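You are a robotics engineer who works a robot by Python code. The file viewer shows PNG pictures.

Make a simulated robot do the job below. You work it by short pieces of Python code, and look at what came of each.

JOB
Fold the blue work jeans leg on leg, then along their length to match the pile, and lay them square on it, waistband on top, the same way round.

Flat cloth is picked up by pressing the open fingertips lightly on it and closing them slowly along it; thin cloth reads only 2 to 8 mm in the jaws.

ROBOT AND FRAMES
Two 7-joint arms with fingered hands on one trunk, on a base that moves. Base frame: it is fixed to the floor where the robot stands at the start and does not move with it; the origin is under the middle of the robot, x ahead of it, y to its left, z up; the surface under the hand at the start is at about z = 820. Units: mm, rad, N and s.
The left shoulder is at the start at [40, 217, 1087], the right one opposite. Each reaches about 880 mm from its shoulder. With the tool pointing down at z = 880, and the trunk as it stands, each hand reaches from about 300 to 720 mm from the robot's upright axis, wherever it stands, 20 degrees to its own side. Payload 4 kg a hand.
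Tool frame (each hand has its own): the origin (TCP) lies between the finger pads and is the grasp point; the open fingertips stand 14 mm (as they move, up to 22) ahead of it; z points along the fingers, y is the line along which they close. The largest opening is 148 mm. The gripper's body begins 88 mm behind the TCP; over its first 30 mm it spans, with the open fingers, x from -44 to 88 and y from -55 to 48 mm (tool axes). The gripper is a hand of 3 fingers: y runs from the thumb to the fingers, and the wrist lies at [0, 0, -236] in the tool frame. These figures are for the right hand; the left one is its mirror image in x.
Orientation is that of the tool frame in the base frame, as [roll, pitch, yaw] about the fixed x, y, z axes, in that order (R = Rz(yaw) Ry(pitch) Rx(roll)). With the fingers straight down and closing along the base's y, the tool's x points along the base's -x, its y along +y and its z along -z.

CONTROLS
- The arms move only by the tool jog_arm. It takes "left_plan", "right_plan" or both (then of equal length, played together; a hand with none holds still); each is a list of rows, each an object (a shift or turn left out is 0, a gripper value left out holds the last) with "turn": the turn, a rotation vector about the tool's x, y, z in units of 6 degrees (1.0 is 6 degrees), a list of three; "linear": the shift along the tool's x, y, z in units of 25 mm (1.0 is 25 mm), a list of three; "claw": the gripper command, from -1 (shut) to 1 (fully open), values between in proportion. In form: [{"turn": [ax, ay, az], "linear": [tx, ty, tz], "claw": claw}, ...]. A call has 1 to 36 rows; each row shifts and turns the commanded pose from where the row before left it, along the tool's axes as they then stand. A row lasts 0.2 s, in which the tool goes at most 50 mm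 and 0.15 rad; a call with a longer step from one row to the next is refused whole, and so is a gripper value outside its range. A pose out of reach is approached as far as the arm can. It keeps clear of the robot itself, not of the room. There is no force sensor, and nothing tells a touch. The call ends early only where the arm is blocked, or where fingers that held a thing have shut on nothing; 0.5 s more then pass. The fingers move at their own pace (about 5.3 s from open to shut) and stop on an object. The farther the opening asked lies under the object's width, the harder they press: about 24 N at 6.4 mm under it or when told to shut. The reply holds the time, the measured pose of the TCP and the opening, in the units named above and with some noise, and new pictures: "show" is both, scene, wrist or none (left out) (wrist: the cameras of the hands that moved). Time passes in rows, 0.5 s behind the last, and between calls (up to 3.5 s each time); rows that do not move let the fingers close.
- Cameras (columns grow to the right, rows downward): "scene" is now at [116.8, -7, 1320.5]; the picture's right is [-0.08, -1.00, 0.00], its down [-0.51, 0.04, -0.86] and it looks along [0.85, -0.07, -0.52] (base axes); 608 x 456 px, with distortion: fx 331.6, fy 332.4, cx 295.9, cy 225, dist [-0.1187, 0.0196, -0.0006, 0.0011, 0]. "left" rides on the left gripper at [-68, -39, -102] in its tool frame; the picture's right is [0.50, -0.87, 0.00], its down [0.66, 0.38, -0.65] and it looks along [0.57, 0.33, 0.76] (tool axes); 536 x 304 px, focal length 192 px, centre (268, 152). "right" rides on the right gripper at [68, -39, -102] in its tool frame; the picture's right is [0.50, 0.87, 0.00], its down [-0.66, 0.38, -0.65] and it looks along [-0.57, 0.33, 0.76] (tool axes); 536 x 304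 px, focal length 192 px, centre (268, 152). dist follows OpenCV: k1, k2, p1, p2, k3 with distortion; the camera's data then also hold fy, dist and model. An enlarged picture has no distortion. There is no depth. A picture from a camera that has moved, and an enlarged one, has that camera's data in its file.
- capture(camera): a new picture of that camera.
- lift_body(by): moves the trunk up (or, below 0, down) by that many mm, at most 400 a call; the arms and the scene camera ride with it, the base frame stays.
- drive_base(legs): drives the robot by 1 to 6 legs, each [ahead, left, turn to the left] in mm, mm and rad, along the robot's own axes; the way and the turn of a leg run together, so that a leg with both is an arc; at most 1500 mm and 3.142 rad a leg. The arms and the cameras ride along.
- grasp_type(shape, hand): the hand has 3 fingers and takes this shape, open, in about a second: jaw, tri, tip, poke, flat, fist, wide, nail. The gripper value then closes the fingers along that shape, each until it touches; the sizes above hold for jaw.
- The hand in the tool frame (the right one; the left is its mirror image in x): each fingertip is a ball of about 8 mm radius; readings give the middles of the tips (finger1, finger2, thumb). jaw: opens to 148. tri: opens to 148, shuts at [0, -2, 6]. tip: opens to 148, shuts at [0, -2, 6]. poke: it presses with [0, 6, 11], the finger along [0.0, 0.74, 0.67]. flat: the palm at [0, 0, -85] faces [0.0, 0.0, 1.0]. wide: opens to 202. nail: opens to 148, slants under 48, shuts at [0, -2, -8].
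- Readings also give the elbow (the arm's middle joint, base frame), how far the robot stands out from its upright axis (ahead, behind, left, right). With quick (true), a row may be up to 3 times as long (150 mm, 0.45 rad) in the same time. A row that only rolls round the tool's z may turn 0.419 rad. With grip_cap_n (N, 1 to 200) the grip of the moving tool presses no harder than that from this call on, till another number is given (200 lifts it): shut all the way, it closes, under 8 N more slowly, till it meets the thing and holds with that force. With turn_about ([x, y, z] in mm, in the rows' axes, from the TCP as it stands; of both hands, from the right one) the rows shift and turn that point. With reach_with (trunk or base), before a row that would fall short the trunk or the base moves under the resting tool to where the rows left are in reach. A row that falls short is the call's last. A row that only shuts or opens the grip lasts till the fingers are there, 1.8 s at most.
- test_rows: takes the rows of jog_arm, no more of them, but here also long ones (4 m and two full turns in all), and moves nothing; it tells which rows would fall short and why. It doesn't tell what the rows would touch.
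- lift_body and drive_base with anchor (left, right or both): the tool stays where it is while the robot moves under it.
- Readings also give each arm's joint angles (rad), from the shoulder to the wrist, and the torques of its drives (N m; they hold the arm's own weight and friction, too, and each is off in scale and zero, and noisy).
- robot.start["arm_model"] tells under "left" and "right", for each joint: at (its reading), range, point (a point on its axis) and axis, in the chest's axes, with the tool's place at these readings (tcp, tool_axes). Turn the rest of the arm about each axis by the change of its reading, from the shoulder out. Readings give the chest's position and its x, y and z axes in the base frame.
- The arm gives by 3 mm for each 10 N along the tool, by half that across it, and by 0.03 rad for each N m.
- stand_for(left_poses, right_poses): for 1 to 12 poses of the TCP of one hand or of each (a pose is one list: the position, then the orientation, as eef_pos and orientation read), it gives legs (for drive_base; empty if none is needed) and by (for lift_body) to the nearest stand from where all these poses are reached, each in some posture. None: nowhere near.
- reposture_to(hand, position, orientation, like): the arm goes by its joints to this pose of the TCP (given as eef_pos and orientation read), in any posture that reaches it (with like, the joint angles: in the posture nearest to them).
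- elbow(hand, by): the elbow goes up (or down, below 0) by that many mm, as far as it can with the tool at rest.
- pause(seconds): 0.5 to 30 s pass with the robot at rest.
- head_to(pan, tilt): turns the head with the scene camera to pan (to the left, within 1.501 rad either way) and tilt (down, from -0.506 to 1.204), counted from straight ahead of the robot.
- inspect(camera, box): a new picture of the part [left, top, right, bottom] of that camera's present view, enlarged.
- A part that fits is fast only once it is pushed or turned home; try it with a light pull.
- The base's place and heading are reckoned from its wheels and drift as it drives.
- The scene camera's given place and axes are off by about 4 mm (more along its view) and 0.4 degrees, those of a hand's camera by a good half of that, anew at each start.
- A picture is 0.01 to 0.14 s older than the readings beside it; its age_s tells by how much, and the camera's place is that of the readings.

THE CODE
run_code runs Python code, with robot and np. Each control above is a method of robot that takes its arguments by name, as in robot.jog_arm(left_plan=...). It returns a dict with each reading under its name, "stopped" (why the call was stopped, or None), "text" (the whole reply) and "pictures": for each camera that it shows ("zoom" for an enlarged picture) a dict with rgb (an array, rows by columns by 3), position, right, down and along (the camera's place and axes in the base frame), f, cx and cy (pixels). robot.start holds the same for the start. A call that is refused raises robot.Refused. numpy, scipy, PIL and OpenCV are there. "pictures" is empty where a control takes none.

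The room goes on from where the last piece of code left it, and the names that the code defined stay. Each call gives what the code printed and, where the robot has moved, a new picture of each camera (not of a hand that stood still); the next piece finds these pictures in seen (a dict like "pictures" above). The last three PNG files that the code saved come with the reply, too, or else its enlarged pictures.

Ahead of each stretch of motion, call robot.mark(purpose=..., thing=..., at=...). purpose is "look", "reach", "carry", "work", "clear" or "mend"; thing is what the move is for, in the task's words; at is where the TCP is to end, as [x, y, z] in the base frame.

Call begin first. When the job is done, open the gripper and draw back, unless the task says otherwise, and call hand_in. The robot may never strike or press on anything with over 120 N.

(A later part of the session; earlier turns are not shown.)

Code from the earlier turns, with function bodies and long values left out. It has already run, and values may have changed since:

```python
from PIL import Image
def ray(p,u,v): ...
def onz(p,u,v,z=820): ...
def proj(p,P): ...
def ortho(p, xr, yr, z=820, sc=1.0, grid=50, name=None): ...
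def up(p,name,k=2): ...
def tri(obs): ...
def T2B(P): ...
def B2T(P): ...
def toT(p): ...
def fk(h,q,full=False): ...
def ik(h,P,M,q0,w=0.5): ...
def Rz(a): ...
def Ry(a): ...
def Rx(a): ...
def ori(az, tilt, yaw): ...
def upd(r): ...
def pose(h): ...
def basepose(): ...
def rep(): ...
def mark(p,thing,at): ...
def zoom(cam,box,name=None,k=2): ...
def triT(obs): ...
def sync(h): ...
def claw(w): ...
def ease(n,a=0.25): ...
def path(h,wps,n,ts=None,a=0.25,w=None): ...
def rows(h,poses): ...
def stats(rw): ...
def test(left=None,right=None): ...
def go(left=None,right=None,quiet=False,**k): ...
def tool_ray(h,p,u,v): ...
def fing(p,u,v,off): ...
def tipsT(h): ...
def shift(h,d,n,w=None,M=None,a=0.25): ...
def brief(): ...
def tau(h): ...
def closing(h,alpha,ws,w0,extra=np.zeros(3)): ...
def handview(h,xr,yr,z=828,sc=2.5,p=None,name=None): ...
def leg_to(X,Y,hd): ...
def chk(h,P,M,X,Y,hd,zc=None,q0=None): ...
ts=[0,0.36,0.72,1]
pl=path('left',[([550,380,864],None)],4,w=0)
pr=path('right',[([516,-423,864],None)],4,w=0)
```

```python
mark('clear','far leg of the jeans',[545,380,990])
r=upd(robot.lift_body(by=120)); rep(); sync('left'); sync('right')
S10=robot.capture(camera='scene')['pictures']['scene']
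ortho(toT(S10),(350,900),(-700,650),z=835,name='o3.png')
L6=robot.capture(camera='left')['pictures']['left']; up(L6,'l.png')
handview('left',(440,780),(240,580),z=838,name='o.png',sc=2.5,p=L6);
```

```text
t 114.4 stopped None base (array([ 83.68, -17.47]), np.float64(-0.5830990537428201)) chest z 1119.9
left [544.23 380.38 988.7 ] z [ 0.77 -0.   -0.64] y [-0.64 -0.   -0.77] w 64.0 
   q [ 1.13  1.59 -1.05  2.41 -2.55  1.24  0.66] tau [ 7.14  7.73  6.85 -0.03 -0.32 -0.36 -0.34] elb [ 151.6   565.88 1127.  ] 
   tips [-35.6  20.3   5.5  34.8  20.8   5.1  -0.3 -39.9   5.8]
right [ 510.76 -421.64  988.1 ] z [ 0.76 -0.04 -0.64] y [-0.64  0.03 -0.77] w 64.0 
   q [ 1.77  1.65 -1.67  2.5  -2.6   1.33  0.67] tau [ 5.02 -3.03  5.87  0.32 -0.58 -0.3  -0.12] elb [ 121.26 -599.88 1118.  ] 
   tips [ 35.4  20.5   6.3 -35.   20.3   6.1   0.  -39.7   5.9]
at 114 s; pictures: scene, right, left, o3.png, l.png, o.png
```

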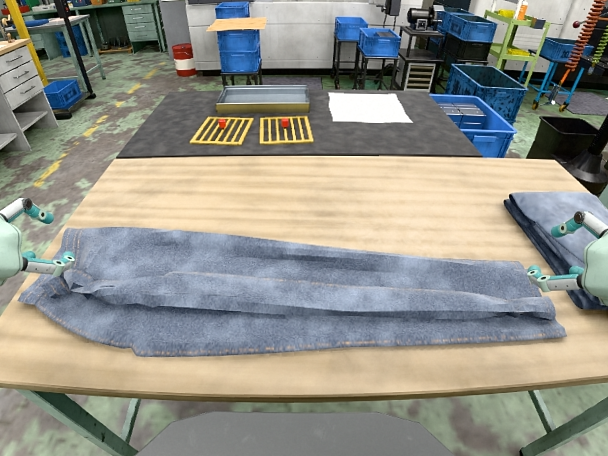

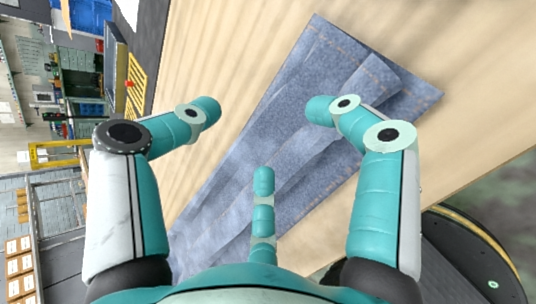

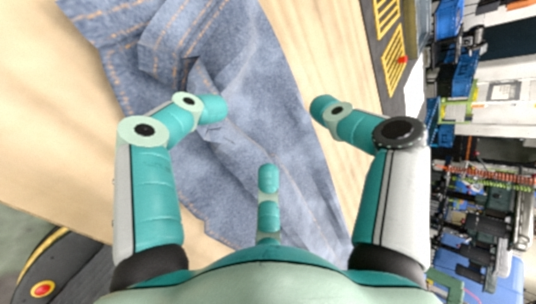

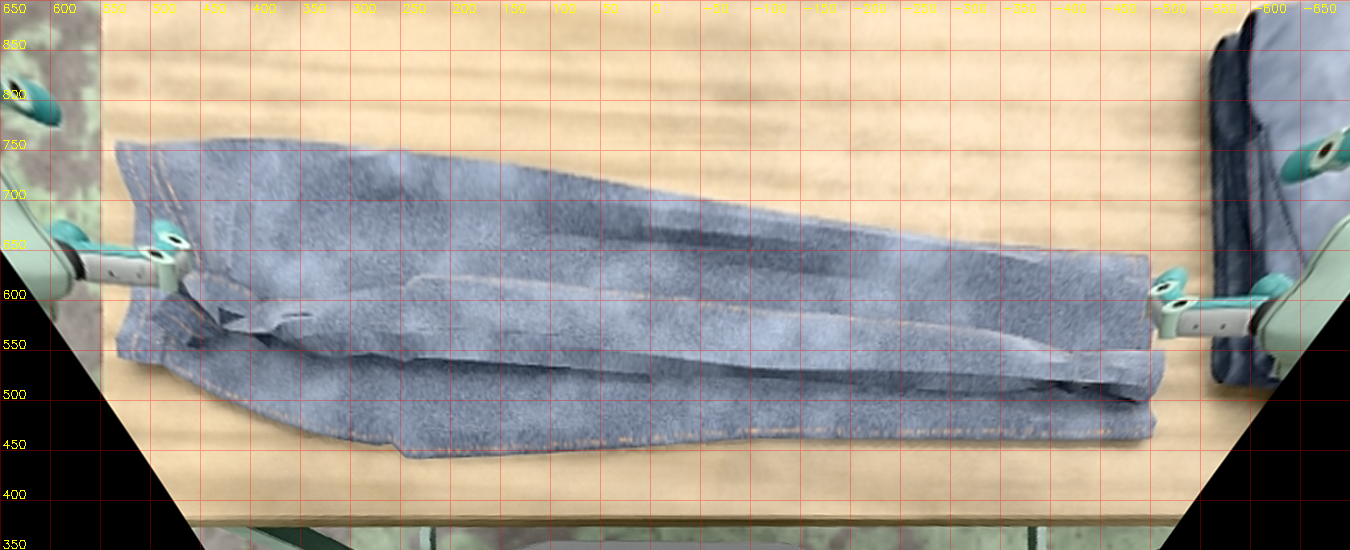

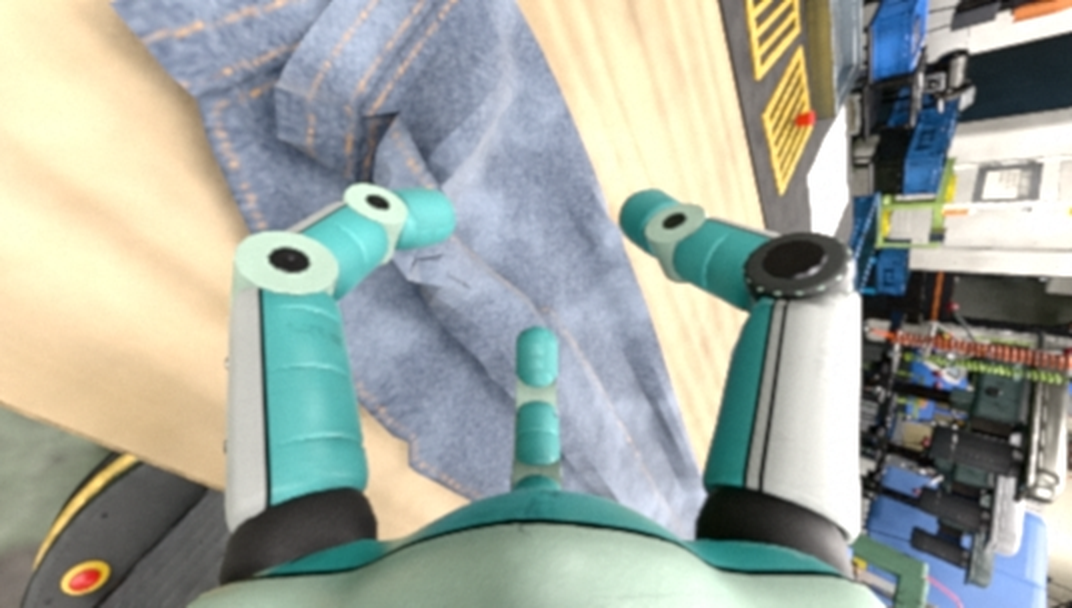

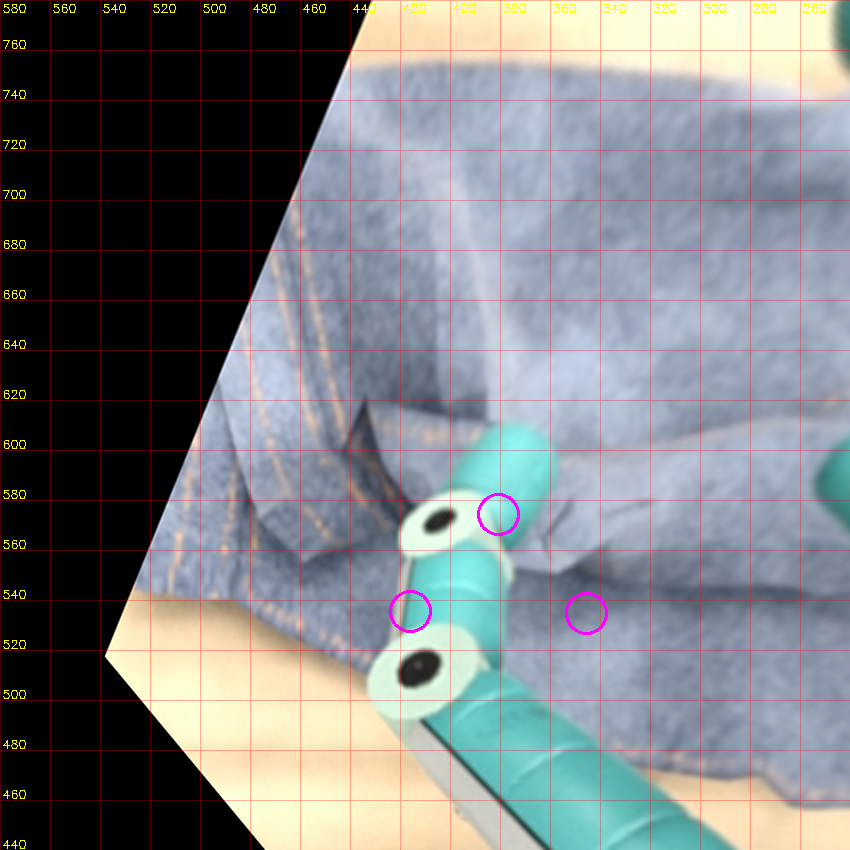

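```python
zoom('left',[110,0,290,140],'zl.png'); zoom('scene',[10,230,170,350],'za.png'); zoom('right',[250,0,470,170],'zr.png');
```

```text
at 114 s; pictures: zl.png, za.png, zr.png
```

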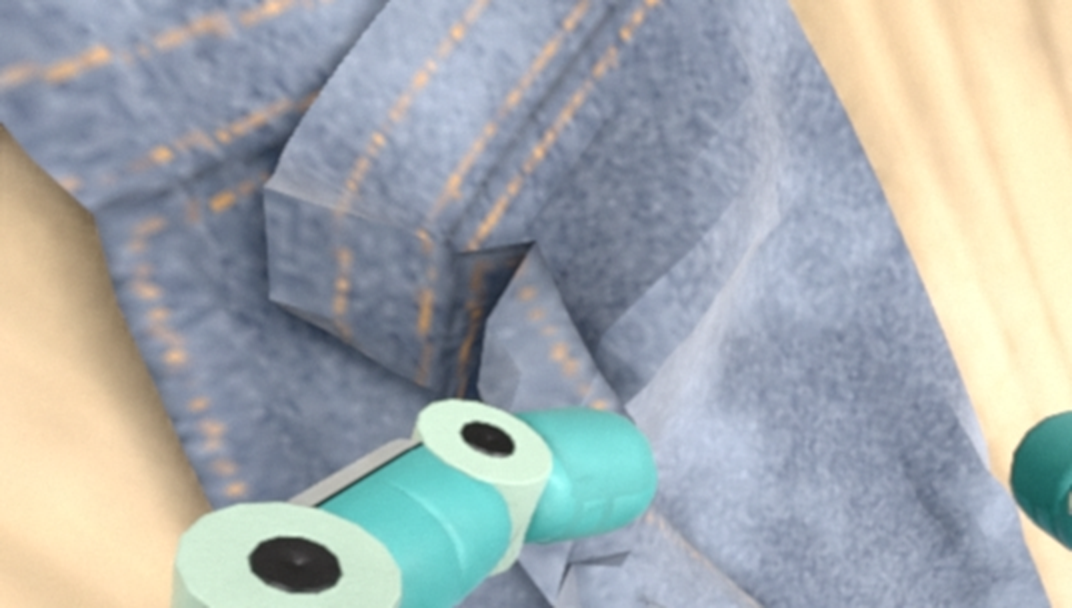

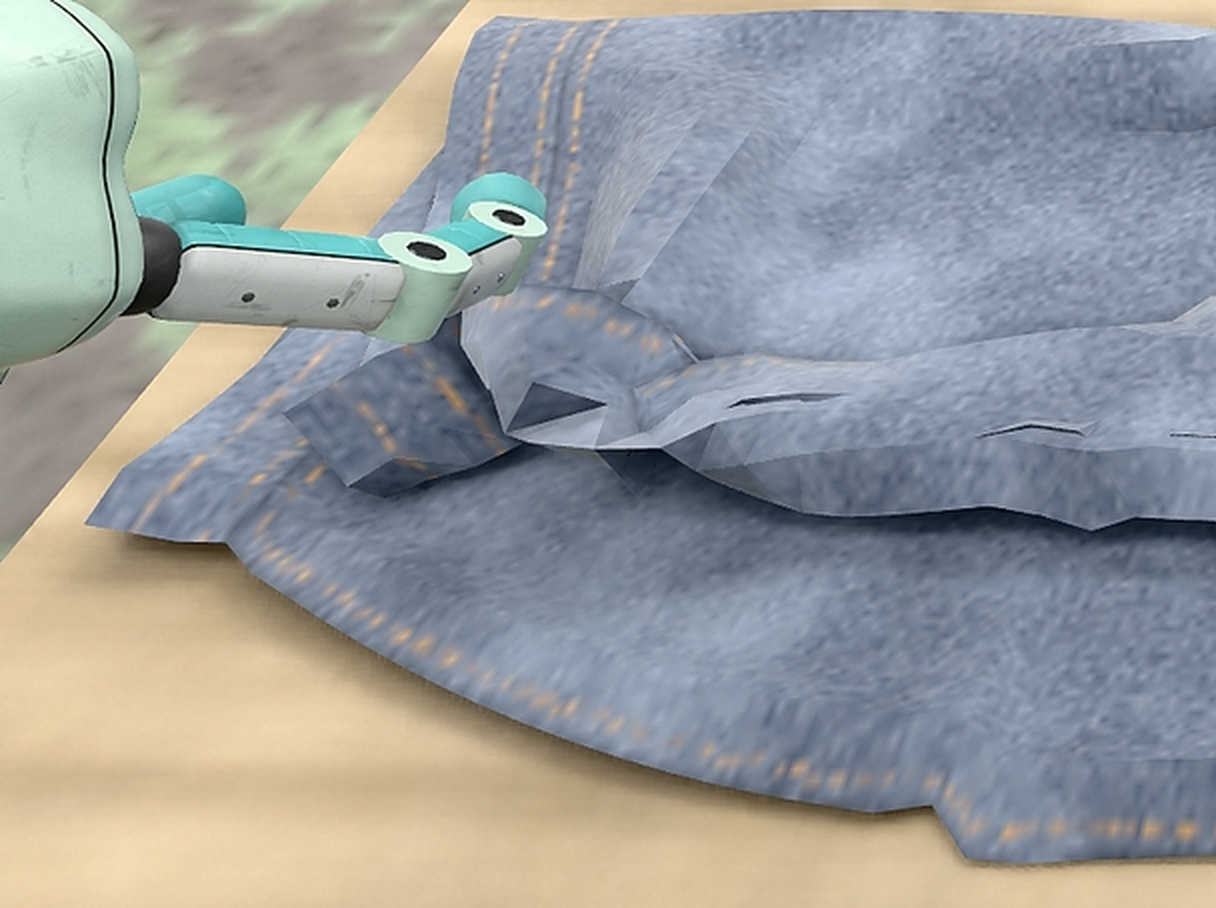

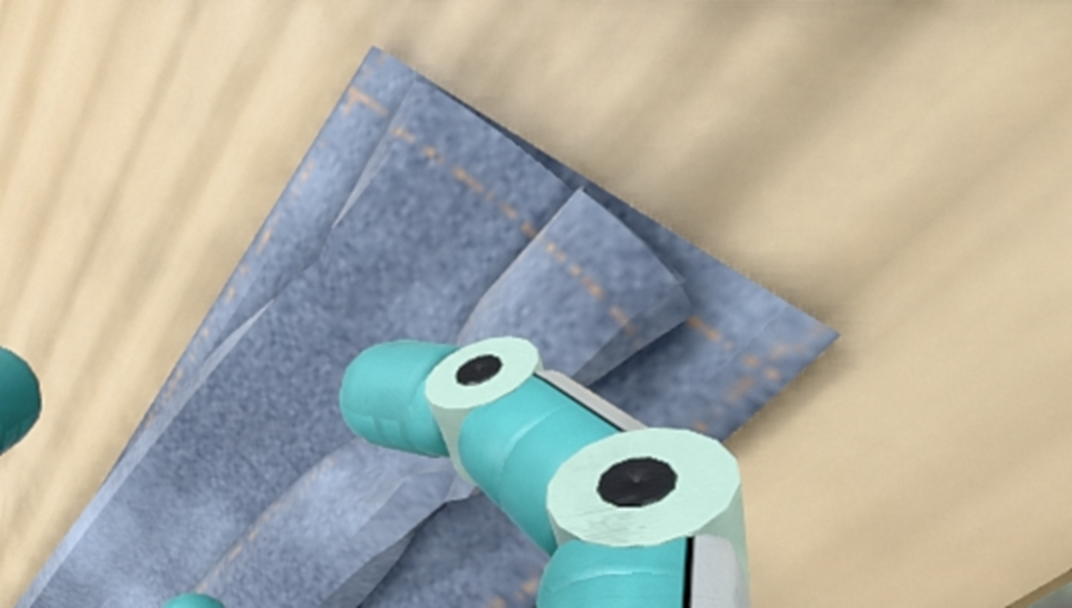

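```python
def tipl(h,w):
    r=8+w/2; s=1 if h=='right' else -1
    return np.array([[s*0.866*r,0.5*r,6],[-s*0.866*r,0.5*r,6],[0,-r,6]])
def tcp_for(h,M,w,pt,which):
    return np.array(pt,float)-M@tipl(h,w)[list(which)].mean(0)
MLr=ori(-3,-18,30); MRr=ori(-6,-18,150); W=136
print(tipl('left',W)@MLr.T, tipl('right',W)@MRr.T)
A=lambda h,M,pt: tcp_for(h,M,W,pt,(0,2))
pl=path('left',[(A('left',MLr,[632,258,885]),MLr),(A('left',MLr,[630,258,838]),MLr)],18,ts=[0,0.75,1],w=W)
pr=path('right',[(A('right',MRr,[597,-205,885]),MRr),(A('right',MRr,[595,-205,838]),MRr)],18,ts=[0,0.75,1],w=W)
test(pl,pr)
```

```text
[[ 37.68  63.93 -17.45]
 [-74.03   3.88  17.78]
 [ 30.79 -67.52 -17.45]] [[ 27.22 -69.04 -17.45]
 [-73.73   7.75  17.78]
 [ 40.98  61.87 -17.45]]
{'left_plan': (np.float64(20.5), np.float64(0.155)), 'right_plan': (np.float64(33.8), np.float64(0.148))}
every row is in reach
left fingertips at the last pose, as now bent (base frame): [[638.0, 241.0, 844.0], [576.0, 214.0, 862.0], [628.0, 173.0, 844.0]]
right fingertips at the last pose, as now bent (base frame): [[553.0, -286.0, 844.0], [503.0, -241.0, 863.0], [566.0, -218.0, 844.0]]
at 114 s; pictures: scene
```

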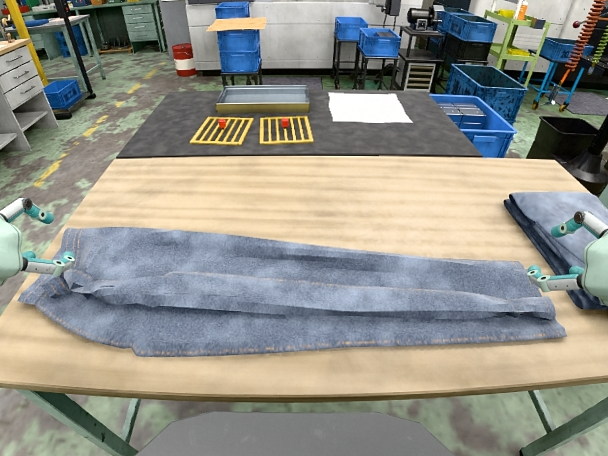

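```python
pl=path('left',[(A('left',MLr,[632,258,885]),MLr),(A('left',MLr,[630,258,838]),MLr)],20,ts=[0,0.76,1],w=W)
pr=path('right',[(A('right',MRr,[597,-205,885]),MRr),(A('right',MRr,[595,-205,838]),MRr)],20,ts=[0,0.76,1],w=W)
mark('mend','folded-back edge of the top leg',pl[-1][0])
r=go(pl,pr,quiet=True); brief(); print(tipsT('left'),tipsT('right'))
```

```text
left err [ 1.24  1.62 -0.05] rot [-0.01 -0.26  0.45] w 136.6
right err [ 0.6  -0.24  0.35] rot [ 0.06  0.03 -0.29] w 135.8
["left joints allow a turn about the tool's z of: [1.92, -4.538]", "right joints allow a turn about the tool's z of: [4.189, -2.269]"]
   left tips z [839.54 872.92 837.76] tau [18.68  1.05  6.65  0.26  0.23  0.16 -0.37] tips [-64.5  37.6   4.8  66.   38.2   6.   -0.8 -76.3   6.1] chest 1120.3
   right tips z [837.87 873.21 838.52] tau [17.04 -0.31  6.1   0.13  0.06  0.13 -0.03] tips [ 66.3  38.1   6.3 -65.9  38.2   6.5  -0.5 -75.4   6.1] chest 1120.3
[[633.68 324.66 839.54]
 [522.62 264.81 872.92]
 [629.18 194.24 837.76]] [[ 588.59 -271.17  837.87]
 [ 487.49 -193.65  873.21]
 [ 602.03 -140.16  838.52]]
at 119 s; pictures: scene, right, left
```

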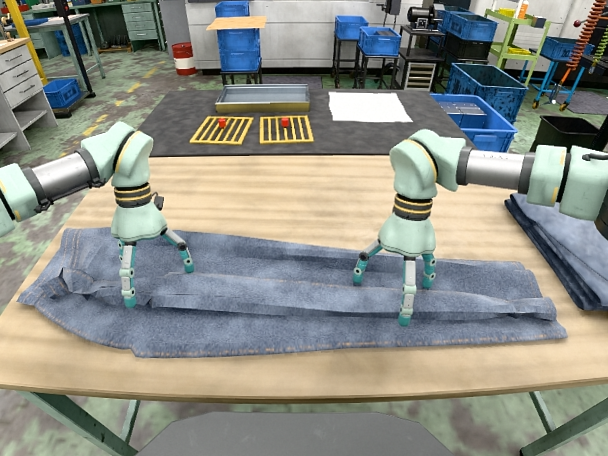

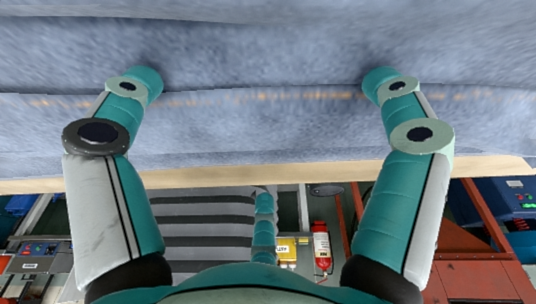

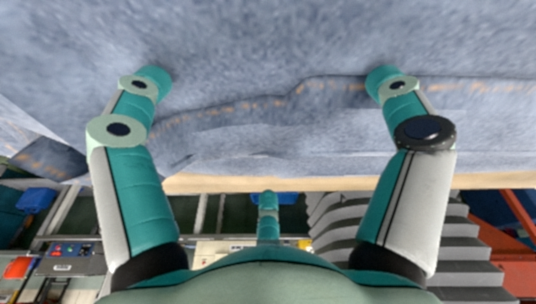

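```python
pl=path('left',[(A('left',MLr,[615,258,837]),MLr),(A('left',MLr,[545,260,839]),MLr)],8,w=W)
pr=path('right',[(A('right',MRr,[585,-205,837]),MRr),(A('right',MRr,[528,-203,839]),MRr)],8,w=W)
mark('mend','folded-back edge of the top leg',pl[-1][0])
r=go(pl,pr,quiet=True); brief()
zoom('scene',[0,200,304,400],'za.png'); zoom('scene',[304,200,608,400],'zb.png');
```

```text
left err [ 0.91  1.1  -0.05] rot [-0.06 -0.42  0.36] w 136.6
right err [0.95 0.23 0.65] rot [ 0.15 -0.03 -0.32] w 135.8
["left joints allow a turn about the tool's z of: [2.094, -4.363]", "right joints allow a turn about the tool's z of: [3.491, -2.618]"]
   left tips z [838.57 873.72 838.89] tau [15.47  2.4   7.07  1.08  0.37  0.36 -0.26] tips [-65.9  37.4   6.5  66.   38.2   6.   -0.8 -76.3   6.1] chest 1120.3
   right tips z [839.09 874.43 839.96] tau [15.44 -0.54  6.24  0.58  0.23  0.29 -0.06] tips [ 66.3  38.1   6.3 -65.9  38.2   6.5  -0.5 -75.4   6.1] chest 1120.3
at 121 s; pictures: scene, right, left, za.png, zb.png
```

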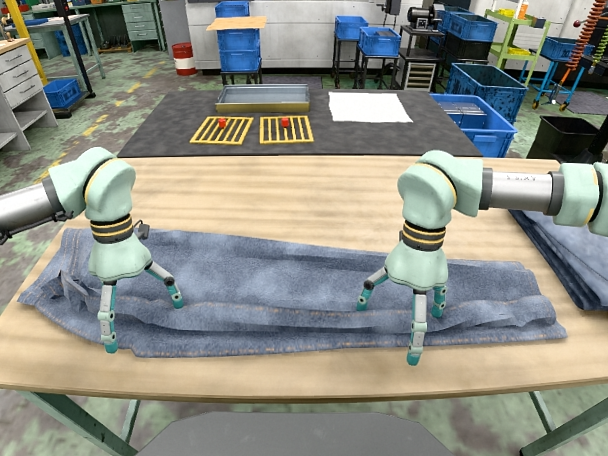

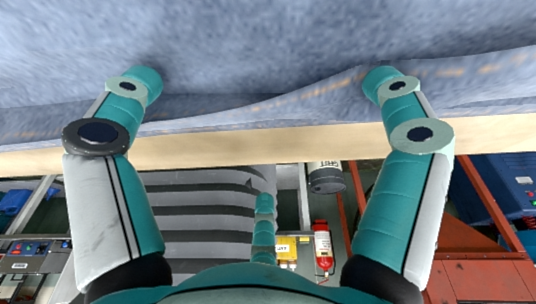

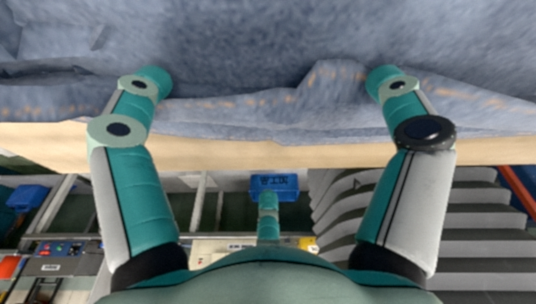

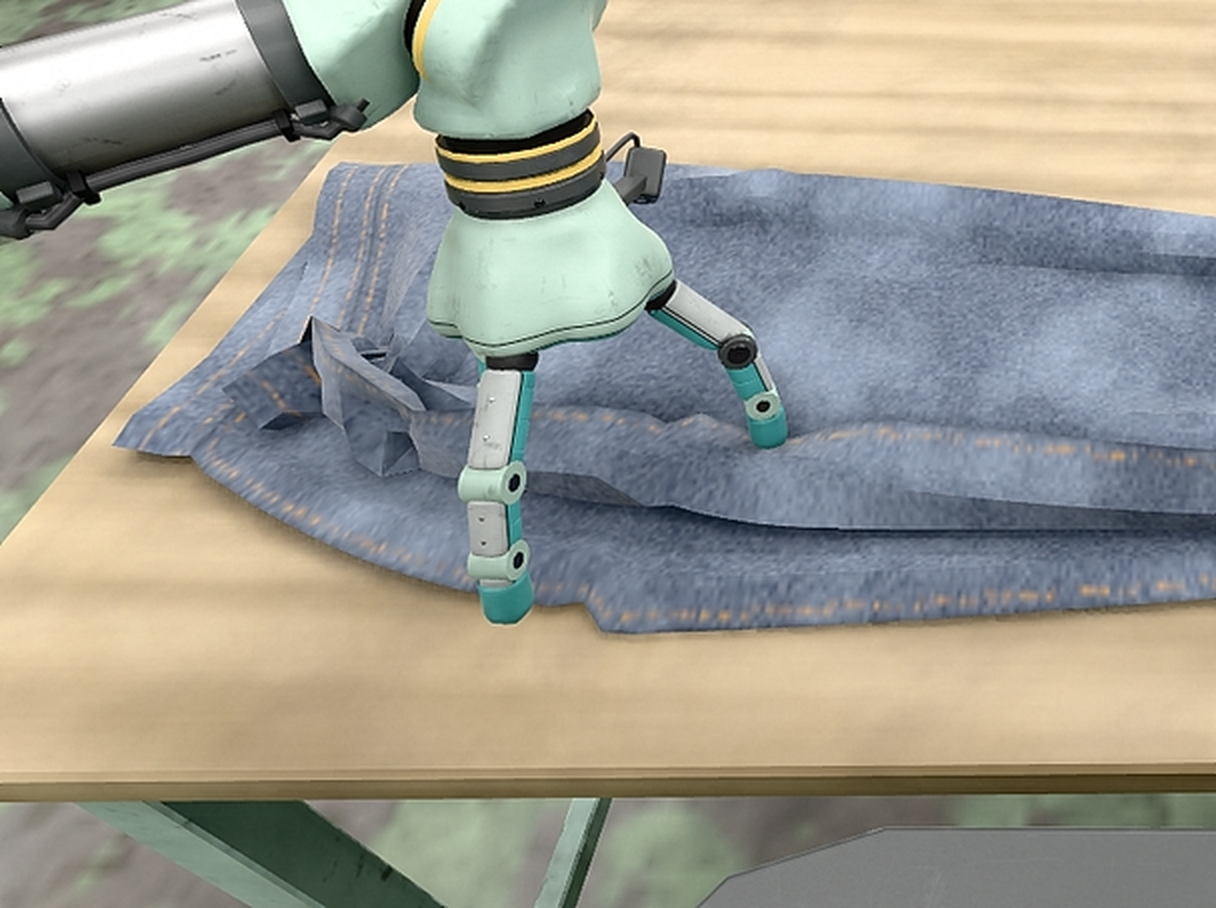

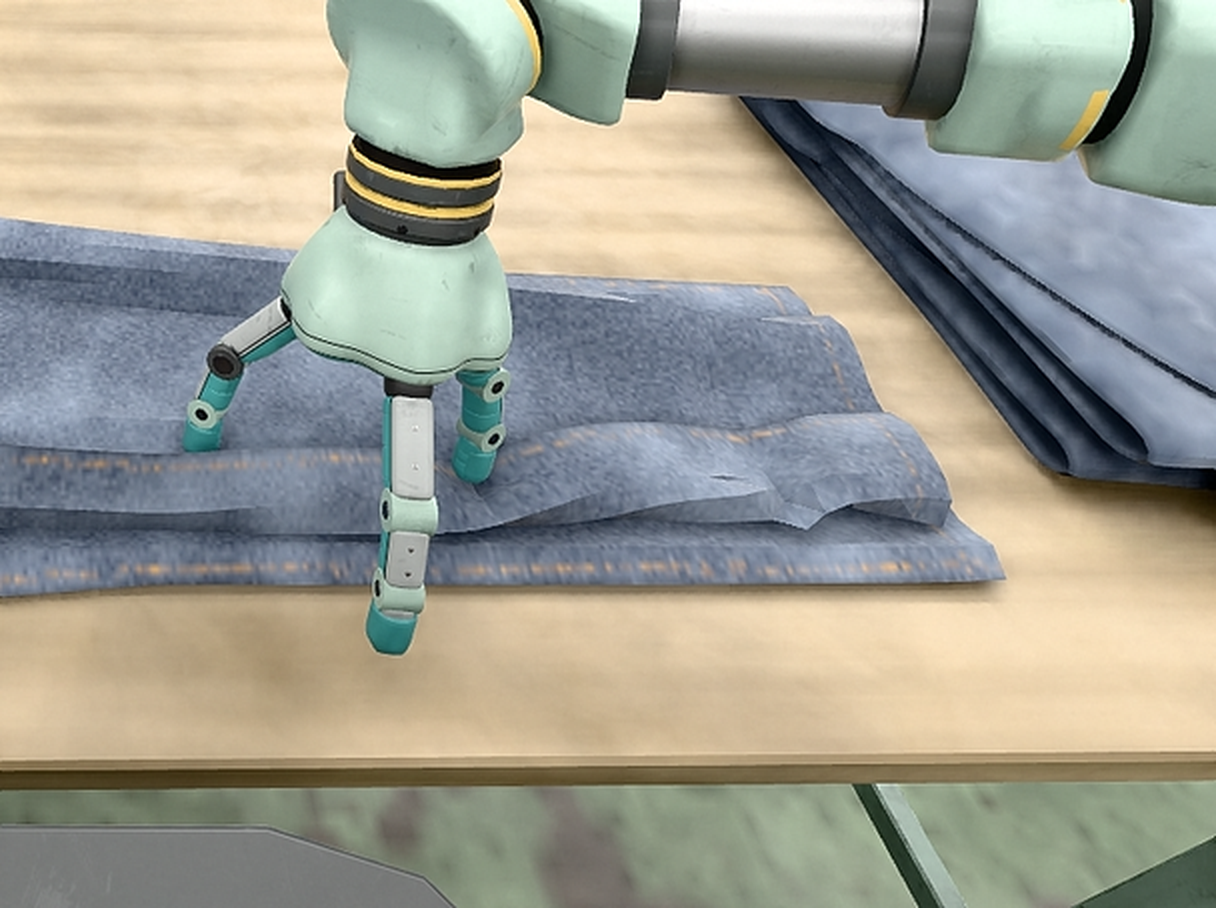

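```python
pl=path('left',[(A('left',MLr,[505,262,841]),MLr),(A('left',MLr,[468,264,851]),MLr)],8,w=W)
pr=path('right',[(A('right',MRr,[502,-203,842]),MRr),(A('right',MRr,[474,-203,852]),MRr)],8,w=W)
test(pl,pr)
mark('mend','folded-back edge of the top leg',pl[-1][0])
r=go(pl,pr,quiet=True); brief()
zoom('scene',[0,200,304,400],'za.png'); zoom('scene',[304,200,608,400],'zb.png');
```

```text
{'left_plan': (np.float64(13.1), np.float64(0.0)), 'right_plan': (np.float64(9.4), np.float64(0.0))}
every row is in reach
left fingertips at the last pose, as now bent (base frame): [[498.0, 289.0, 851.0], [381.0, 238.0, 886.0], [480.0, 159.0, 851.0]]
right fingertips at the last pose, as now bent (base frame): [[443.0, -307.0, 852.0], [349.0, -222.0, 888.0], [468.0, -178.0, 852.0]]
left err [ 0.69  1.07 -0.45] rot [ 0.33 -0.08  0.34] w 136.9
right err [0.56 0.22 0.25] rot [ 0.06  0.03 -0.4 ] w 135.8
["left joints allow a turn about the tool's z of: [2.269, -4.189]", "right joints allow a turn about the tool's z of: [3.316, -2.793]"]
   left tips z [850.38 885.78 849.85] tau [14.03  2.92  6.73  1.04  0.42  0.31 -0.34] tips [-65.9  37.4   6.5  66.   38.2   6.   -0.8 -76.3   6.1] chest 1120.3
   right tips z [851.77 887.11 852.42] tau [14.19 -0.51  6.17  0.85  0.19  0.18 -0.02] tips [ 66.3  38.1   6.3 -65.9  38.2   6.5  -0.5 -75.4   6.1] chest 1120.3
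at 123 s; pictures: scene, right, left, za.png, zb.png
```

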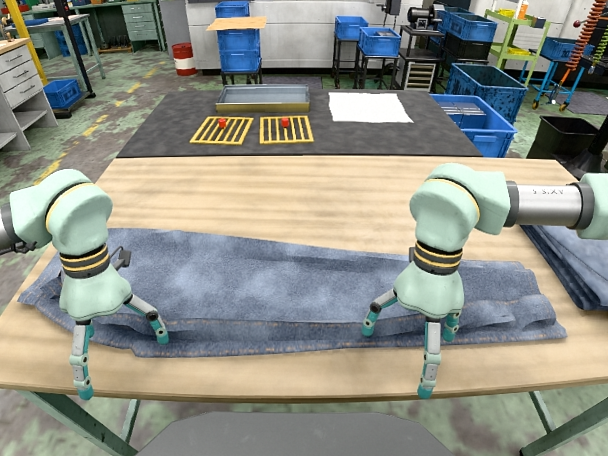

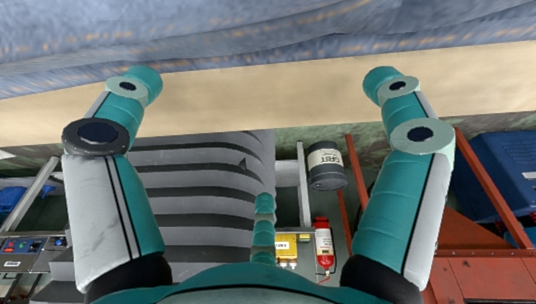

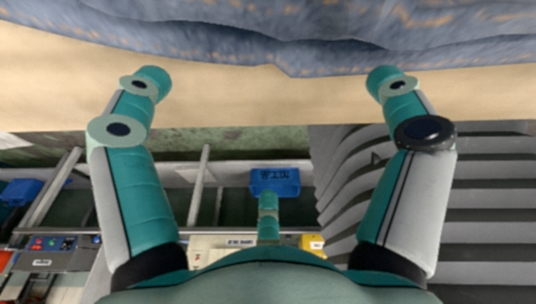

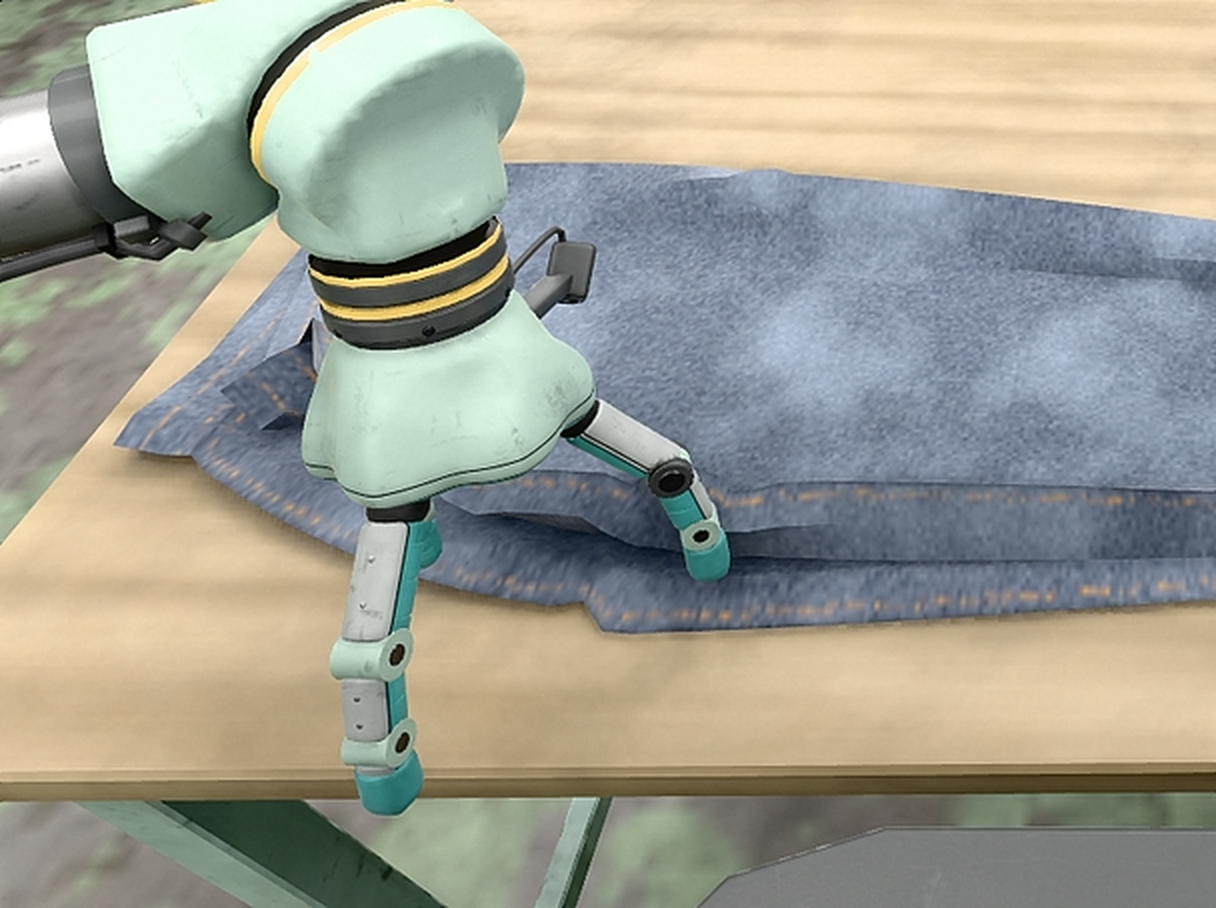

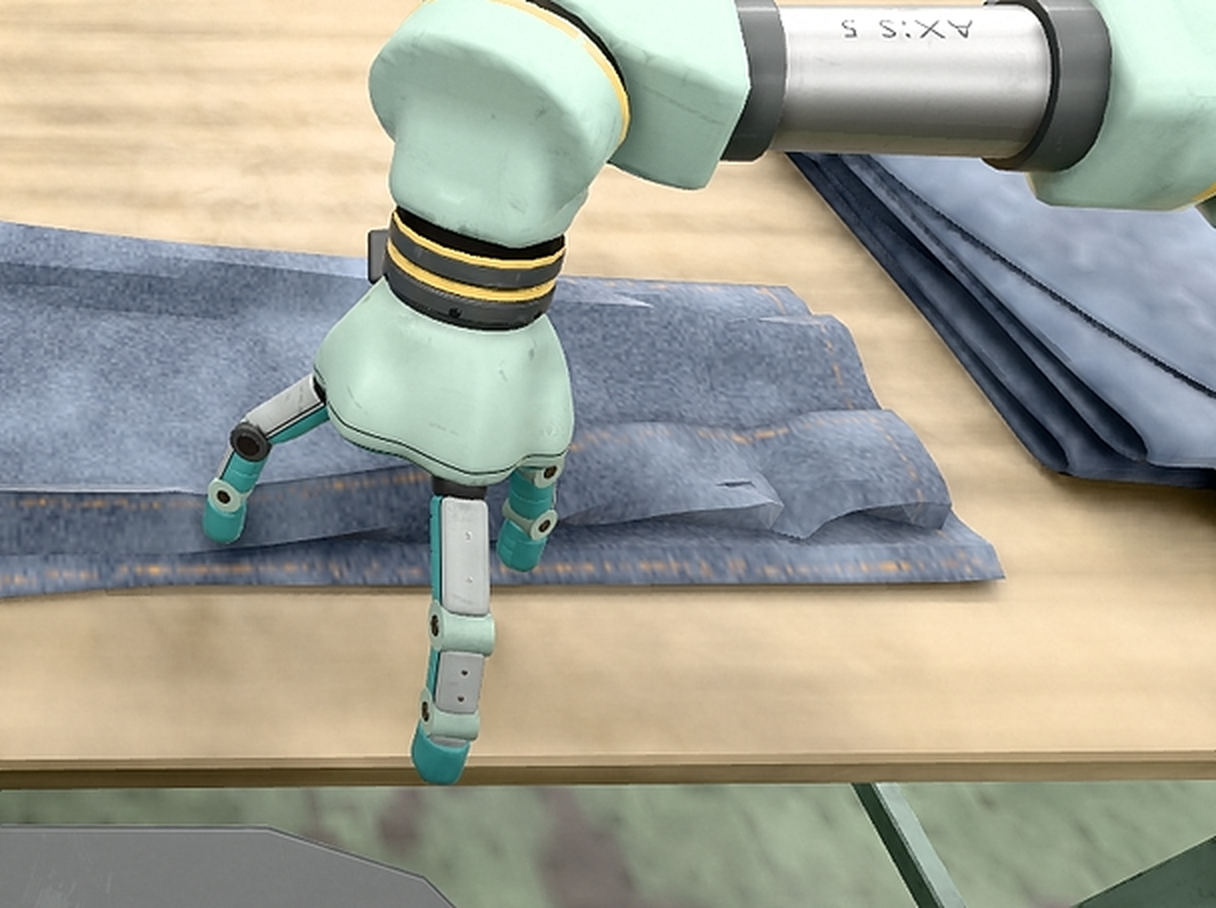

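```python
MLr2=ori(-5,-18,30); MRr2=ori(-3,-18,150)
pl=path('left',[(A('left',MLr,[480,275,895]),MLr),(A('left',MLr2,[560,335,915]),MLr2),(A('left',MLr2,[625,365,900]),MLr2)],10,w=W)
pr=path('right',[(A('right',MRr,[480,-230,895]),MRr),(A('right',MRr2,[530,-350,915]),MRr2),(A('right',MRr2,[572,-415,895]),MRr2)],10,w=W)
test(pl,pr)
mark('mend','folded-back edge of the top leg',pl[-1][0])
r=go(pl,pr,quiet=True); brief()
S11=robot.capture(camera='scene')['pictures']['scene']
ortho(toT(S11),(350,900),(-700,650),z=838,name='o3.png')
a=handview('left',(420,720),(200,560),z=842,sc=2,p=robot.capture(camera='left')['pictures']['left'])
b=handview('right',(420,720),(-560,-240),z=842,sc=2,p=robot.capture(camera='right')['pictures']['right'])
Image.fromarray(np.hstack([a,b])).save('o.png')
```

```text
{'left_plan': (np.float64(32.8), np.float64(0.01)), 'right_plan': (np.float64(37.8), np.float64(0.014))}
every row is in reach
left fingertips at the last pose, as now bent (base frame): [[665.0, 377.0, 901.0], [547.0, 330.0, 936.0], [643.0, 247.0, 900.0]]
right fingertips at the last pose, as now bent (base frame): [[526.0, -527.0, 896.0], [427.0, -447.0, 931.0], [544.0, -397.0, 895.0]]
left err [0.43 0.83 0.75] rot [ 0.47 -0.14  0.02] w 136.9
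right err [ 0.26 -0.9   0.65] rot [-0.2   0.15 -0.29] w 135.8
["left joints allow a turn about the tool's z of: [1.571, -4.887]", "right joints allow a turn about the tool's z of: [4.712, -1.745]"]
   left tips z [900.78 935.93 899.9 ] tau [17.19 -0.9   6.36 -0.66  0.14  0.12 -0.31] tips [-65.9  37.4   6.5  66.   38.2   6.   -0.8 -76.3   6.1] chest 1120.3
   right tips z [895.42 930.63 895.46] tau [14.33 -4.99  5.8  -0.84 -0.06  0.16 -0.08] tips [ 66.3  38.1   6.3 -65.9  38.2   6.5  -0.5 -75.4   6.1] chest 1120.3
at 126 s; pictures: scene, right, left, o3.png, o.png
```

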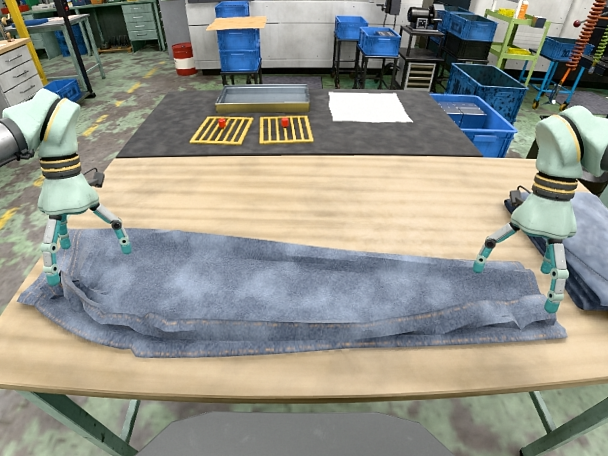

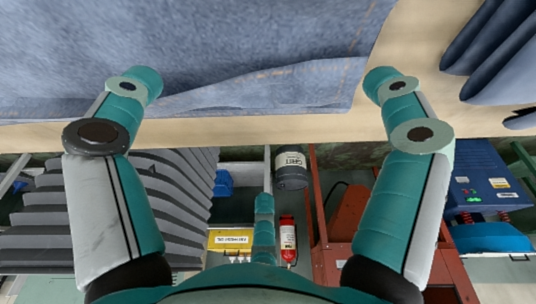

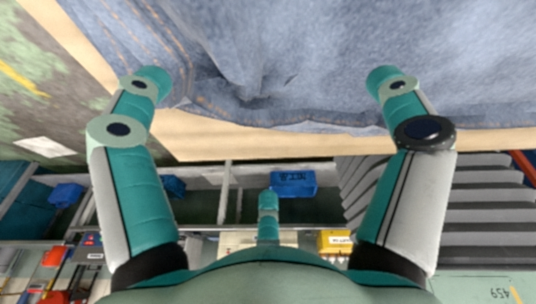

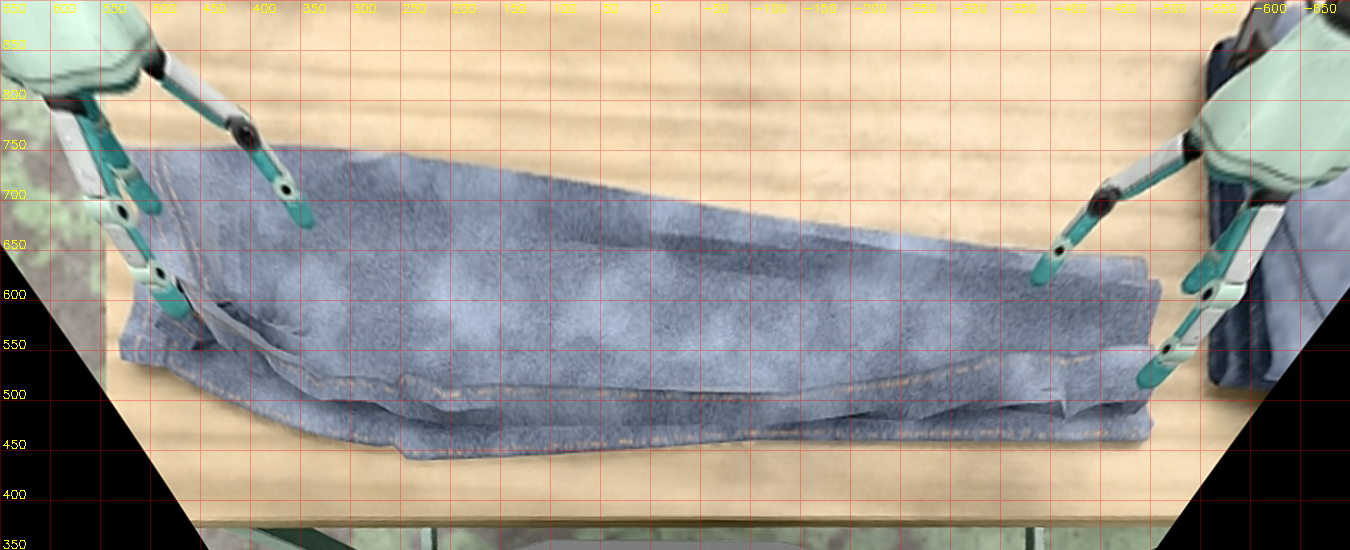

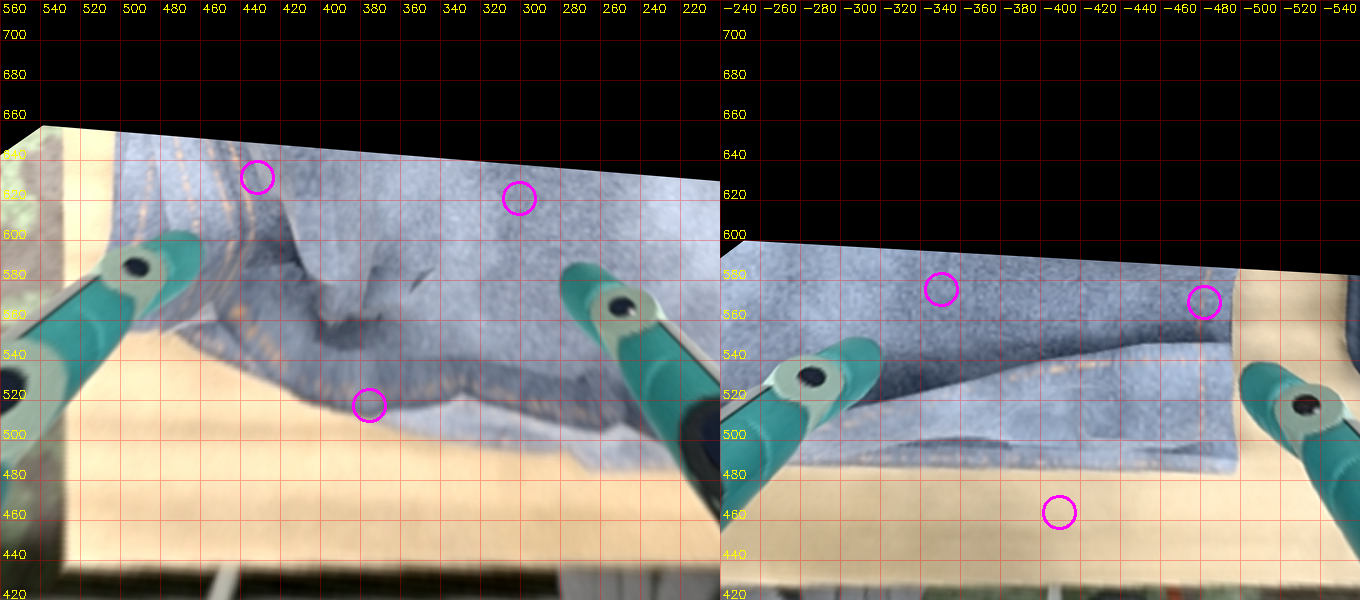

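```python
MLr3=ori(-18,-18,30)
ts=[0,0.33,0.66,1]
pl=path('left',[(A('left',MLr3,[578,360,846]),MLr3),(A('left',MLr3,[535,380,845]),MLr3),(A('left',MLr3,[492,404,853]),MLr3)],16,ts=ts,w=W)
pr=path('right',[(A('right',MRr2,[564,-412,838]),MRr2),(A('right',MRr2,[518,-412,841]),MRr2),(A('right',MRr2,[468,-414,855]),MRr2)],16,ts=ts,w=W)
test(pl,pr)
mark('mend','folded-back edge of the top leg',pl[-1][0])
r=go(pl,pr,quiet=True); brief()
zoom('scene',[0,200,304,400],'za.png'); zoom('scene',[304,200,608,400],'zb.png')
S11=robot.capture(camera='scene')['pictures']['scene']
ortho(toT(S11),(350,900),(-700,650),z=838,name='o3.png');
```

```text
{'left_plan': (np.float64(18.0), np.float64(0.057)), 'right_plan': (np.float64(15.9), np.float64(0.0))}
every row is in reach
left fingertips at the last pose, as now bent (base frame): [[550.0, 422.0, 854.0], [424.0, 403.0, 889.0], [499.0, 301.0, 853.0]]
right fingertips at the last pose, as now bent (base frame): [[422.0, -518.0, 856.0], [324.0, -437.0, 891.0], [440.0, -387.0, 856.0]]
left err [0.11 0.33 0.35] rot [ 0.4  -0.13  0.3 ] w 136.9
right err [0.29 0.4  0.75] rot [-0.2   0.15 -0.29] w 135.8
["left joints allow a turn about the tool's z of: [1.571, -4.887]", "right joints allow a turn about the tool's z of: [4.014, -2.094]"]
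   left tips z [853.25 888.65 852.51] tau [12.94  0.56  6.45  0.51  0.12  0.31 -0.39] tips [-65.9  37.4   6.5  66.   38.2   6.   -0.8 -76.3   6.1] chest 1120.4
   right tips z [855.52 890.73 855.56] tau [11.25 -3.87  6.05  0.62  0.06  0.33 -0.05] tips [ 66.3  38.1   6.3 -65.9  38.2   6.5  -0.5 -75.4   6.1] chest 1120.4
at 129 s; pictures: scene, right, left, za.png, zb.png, o3.png
```

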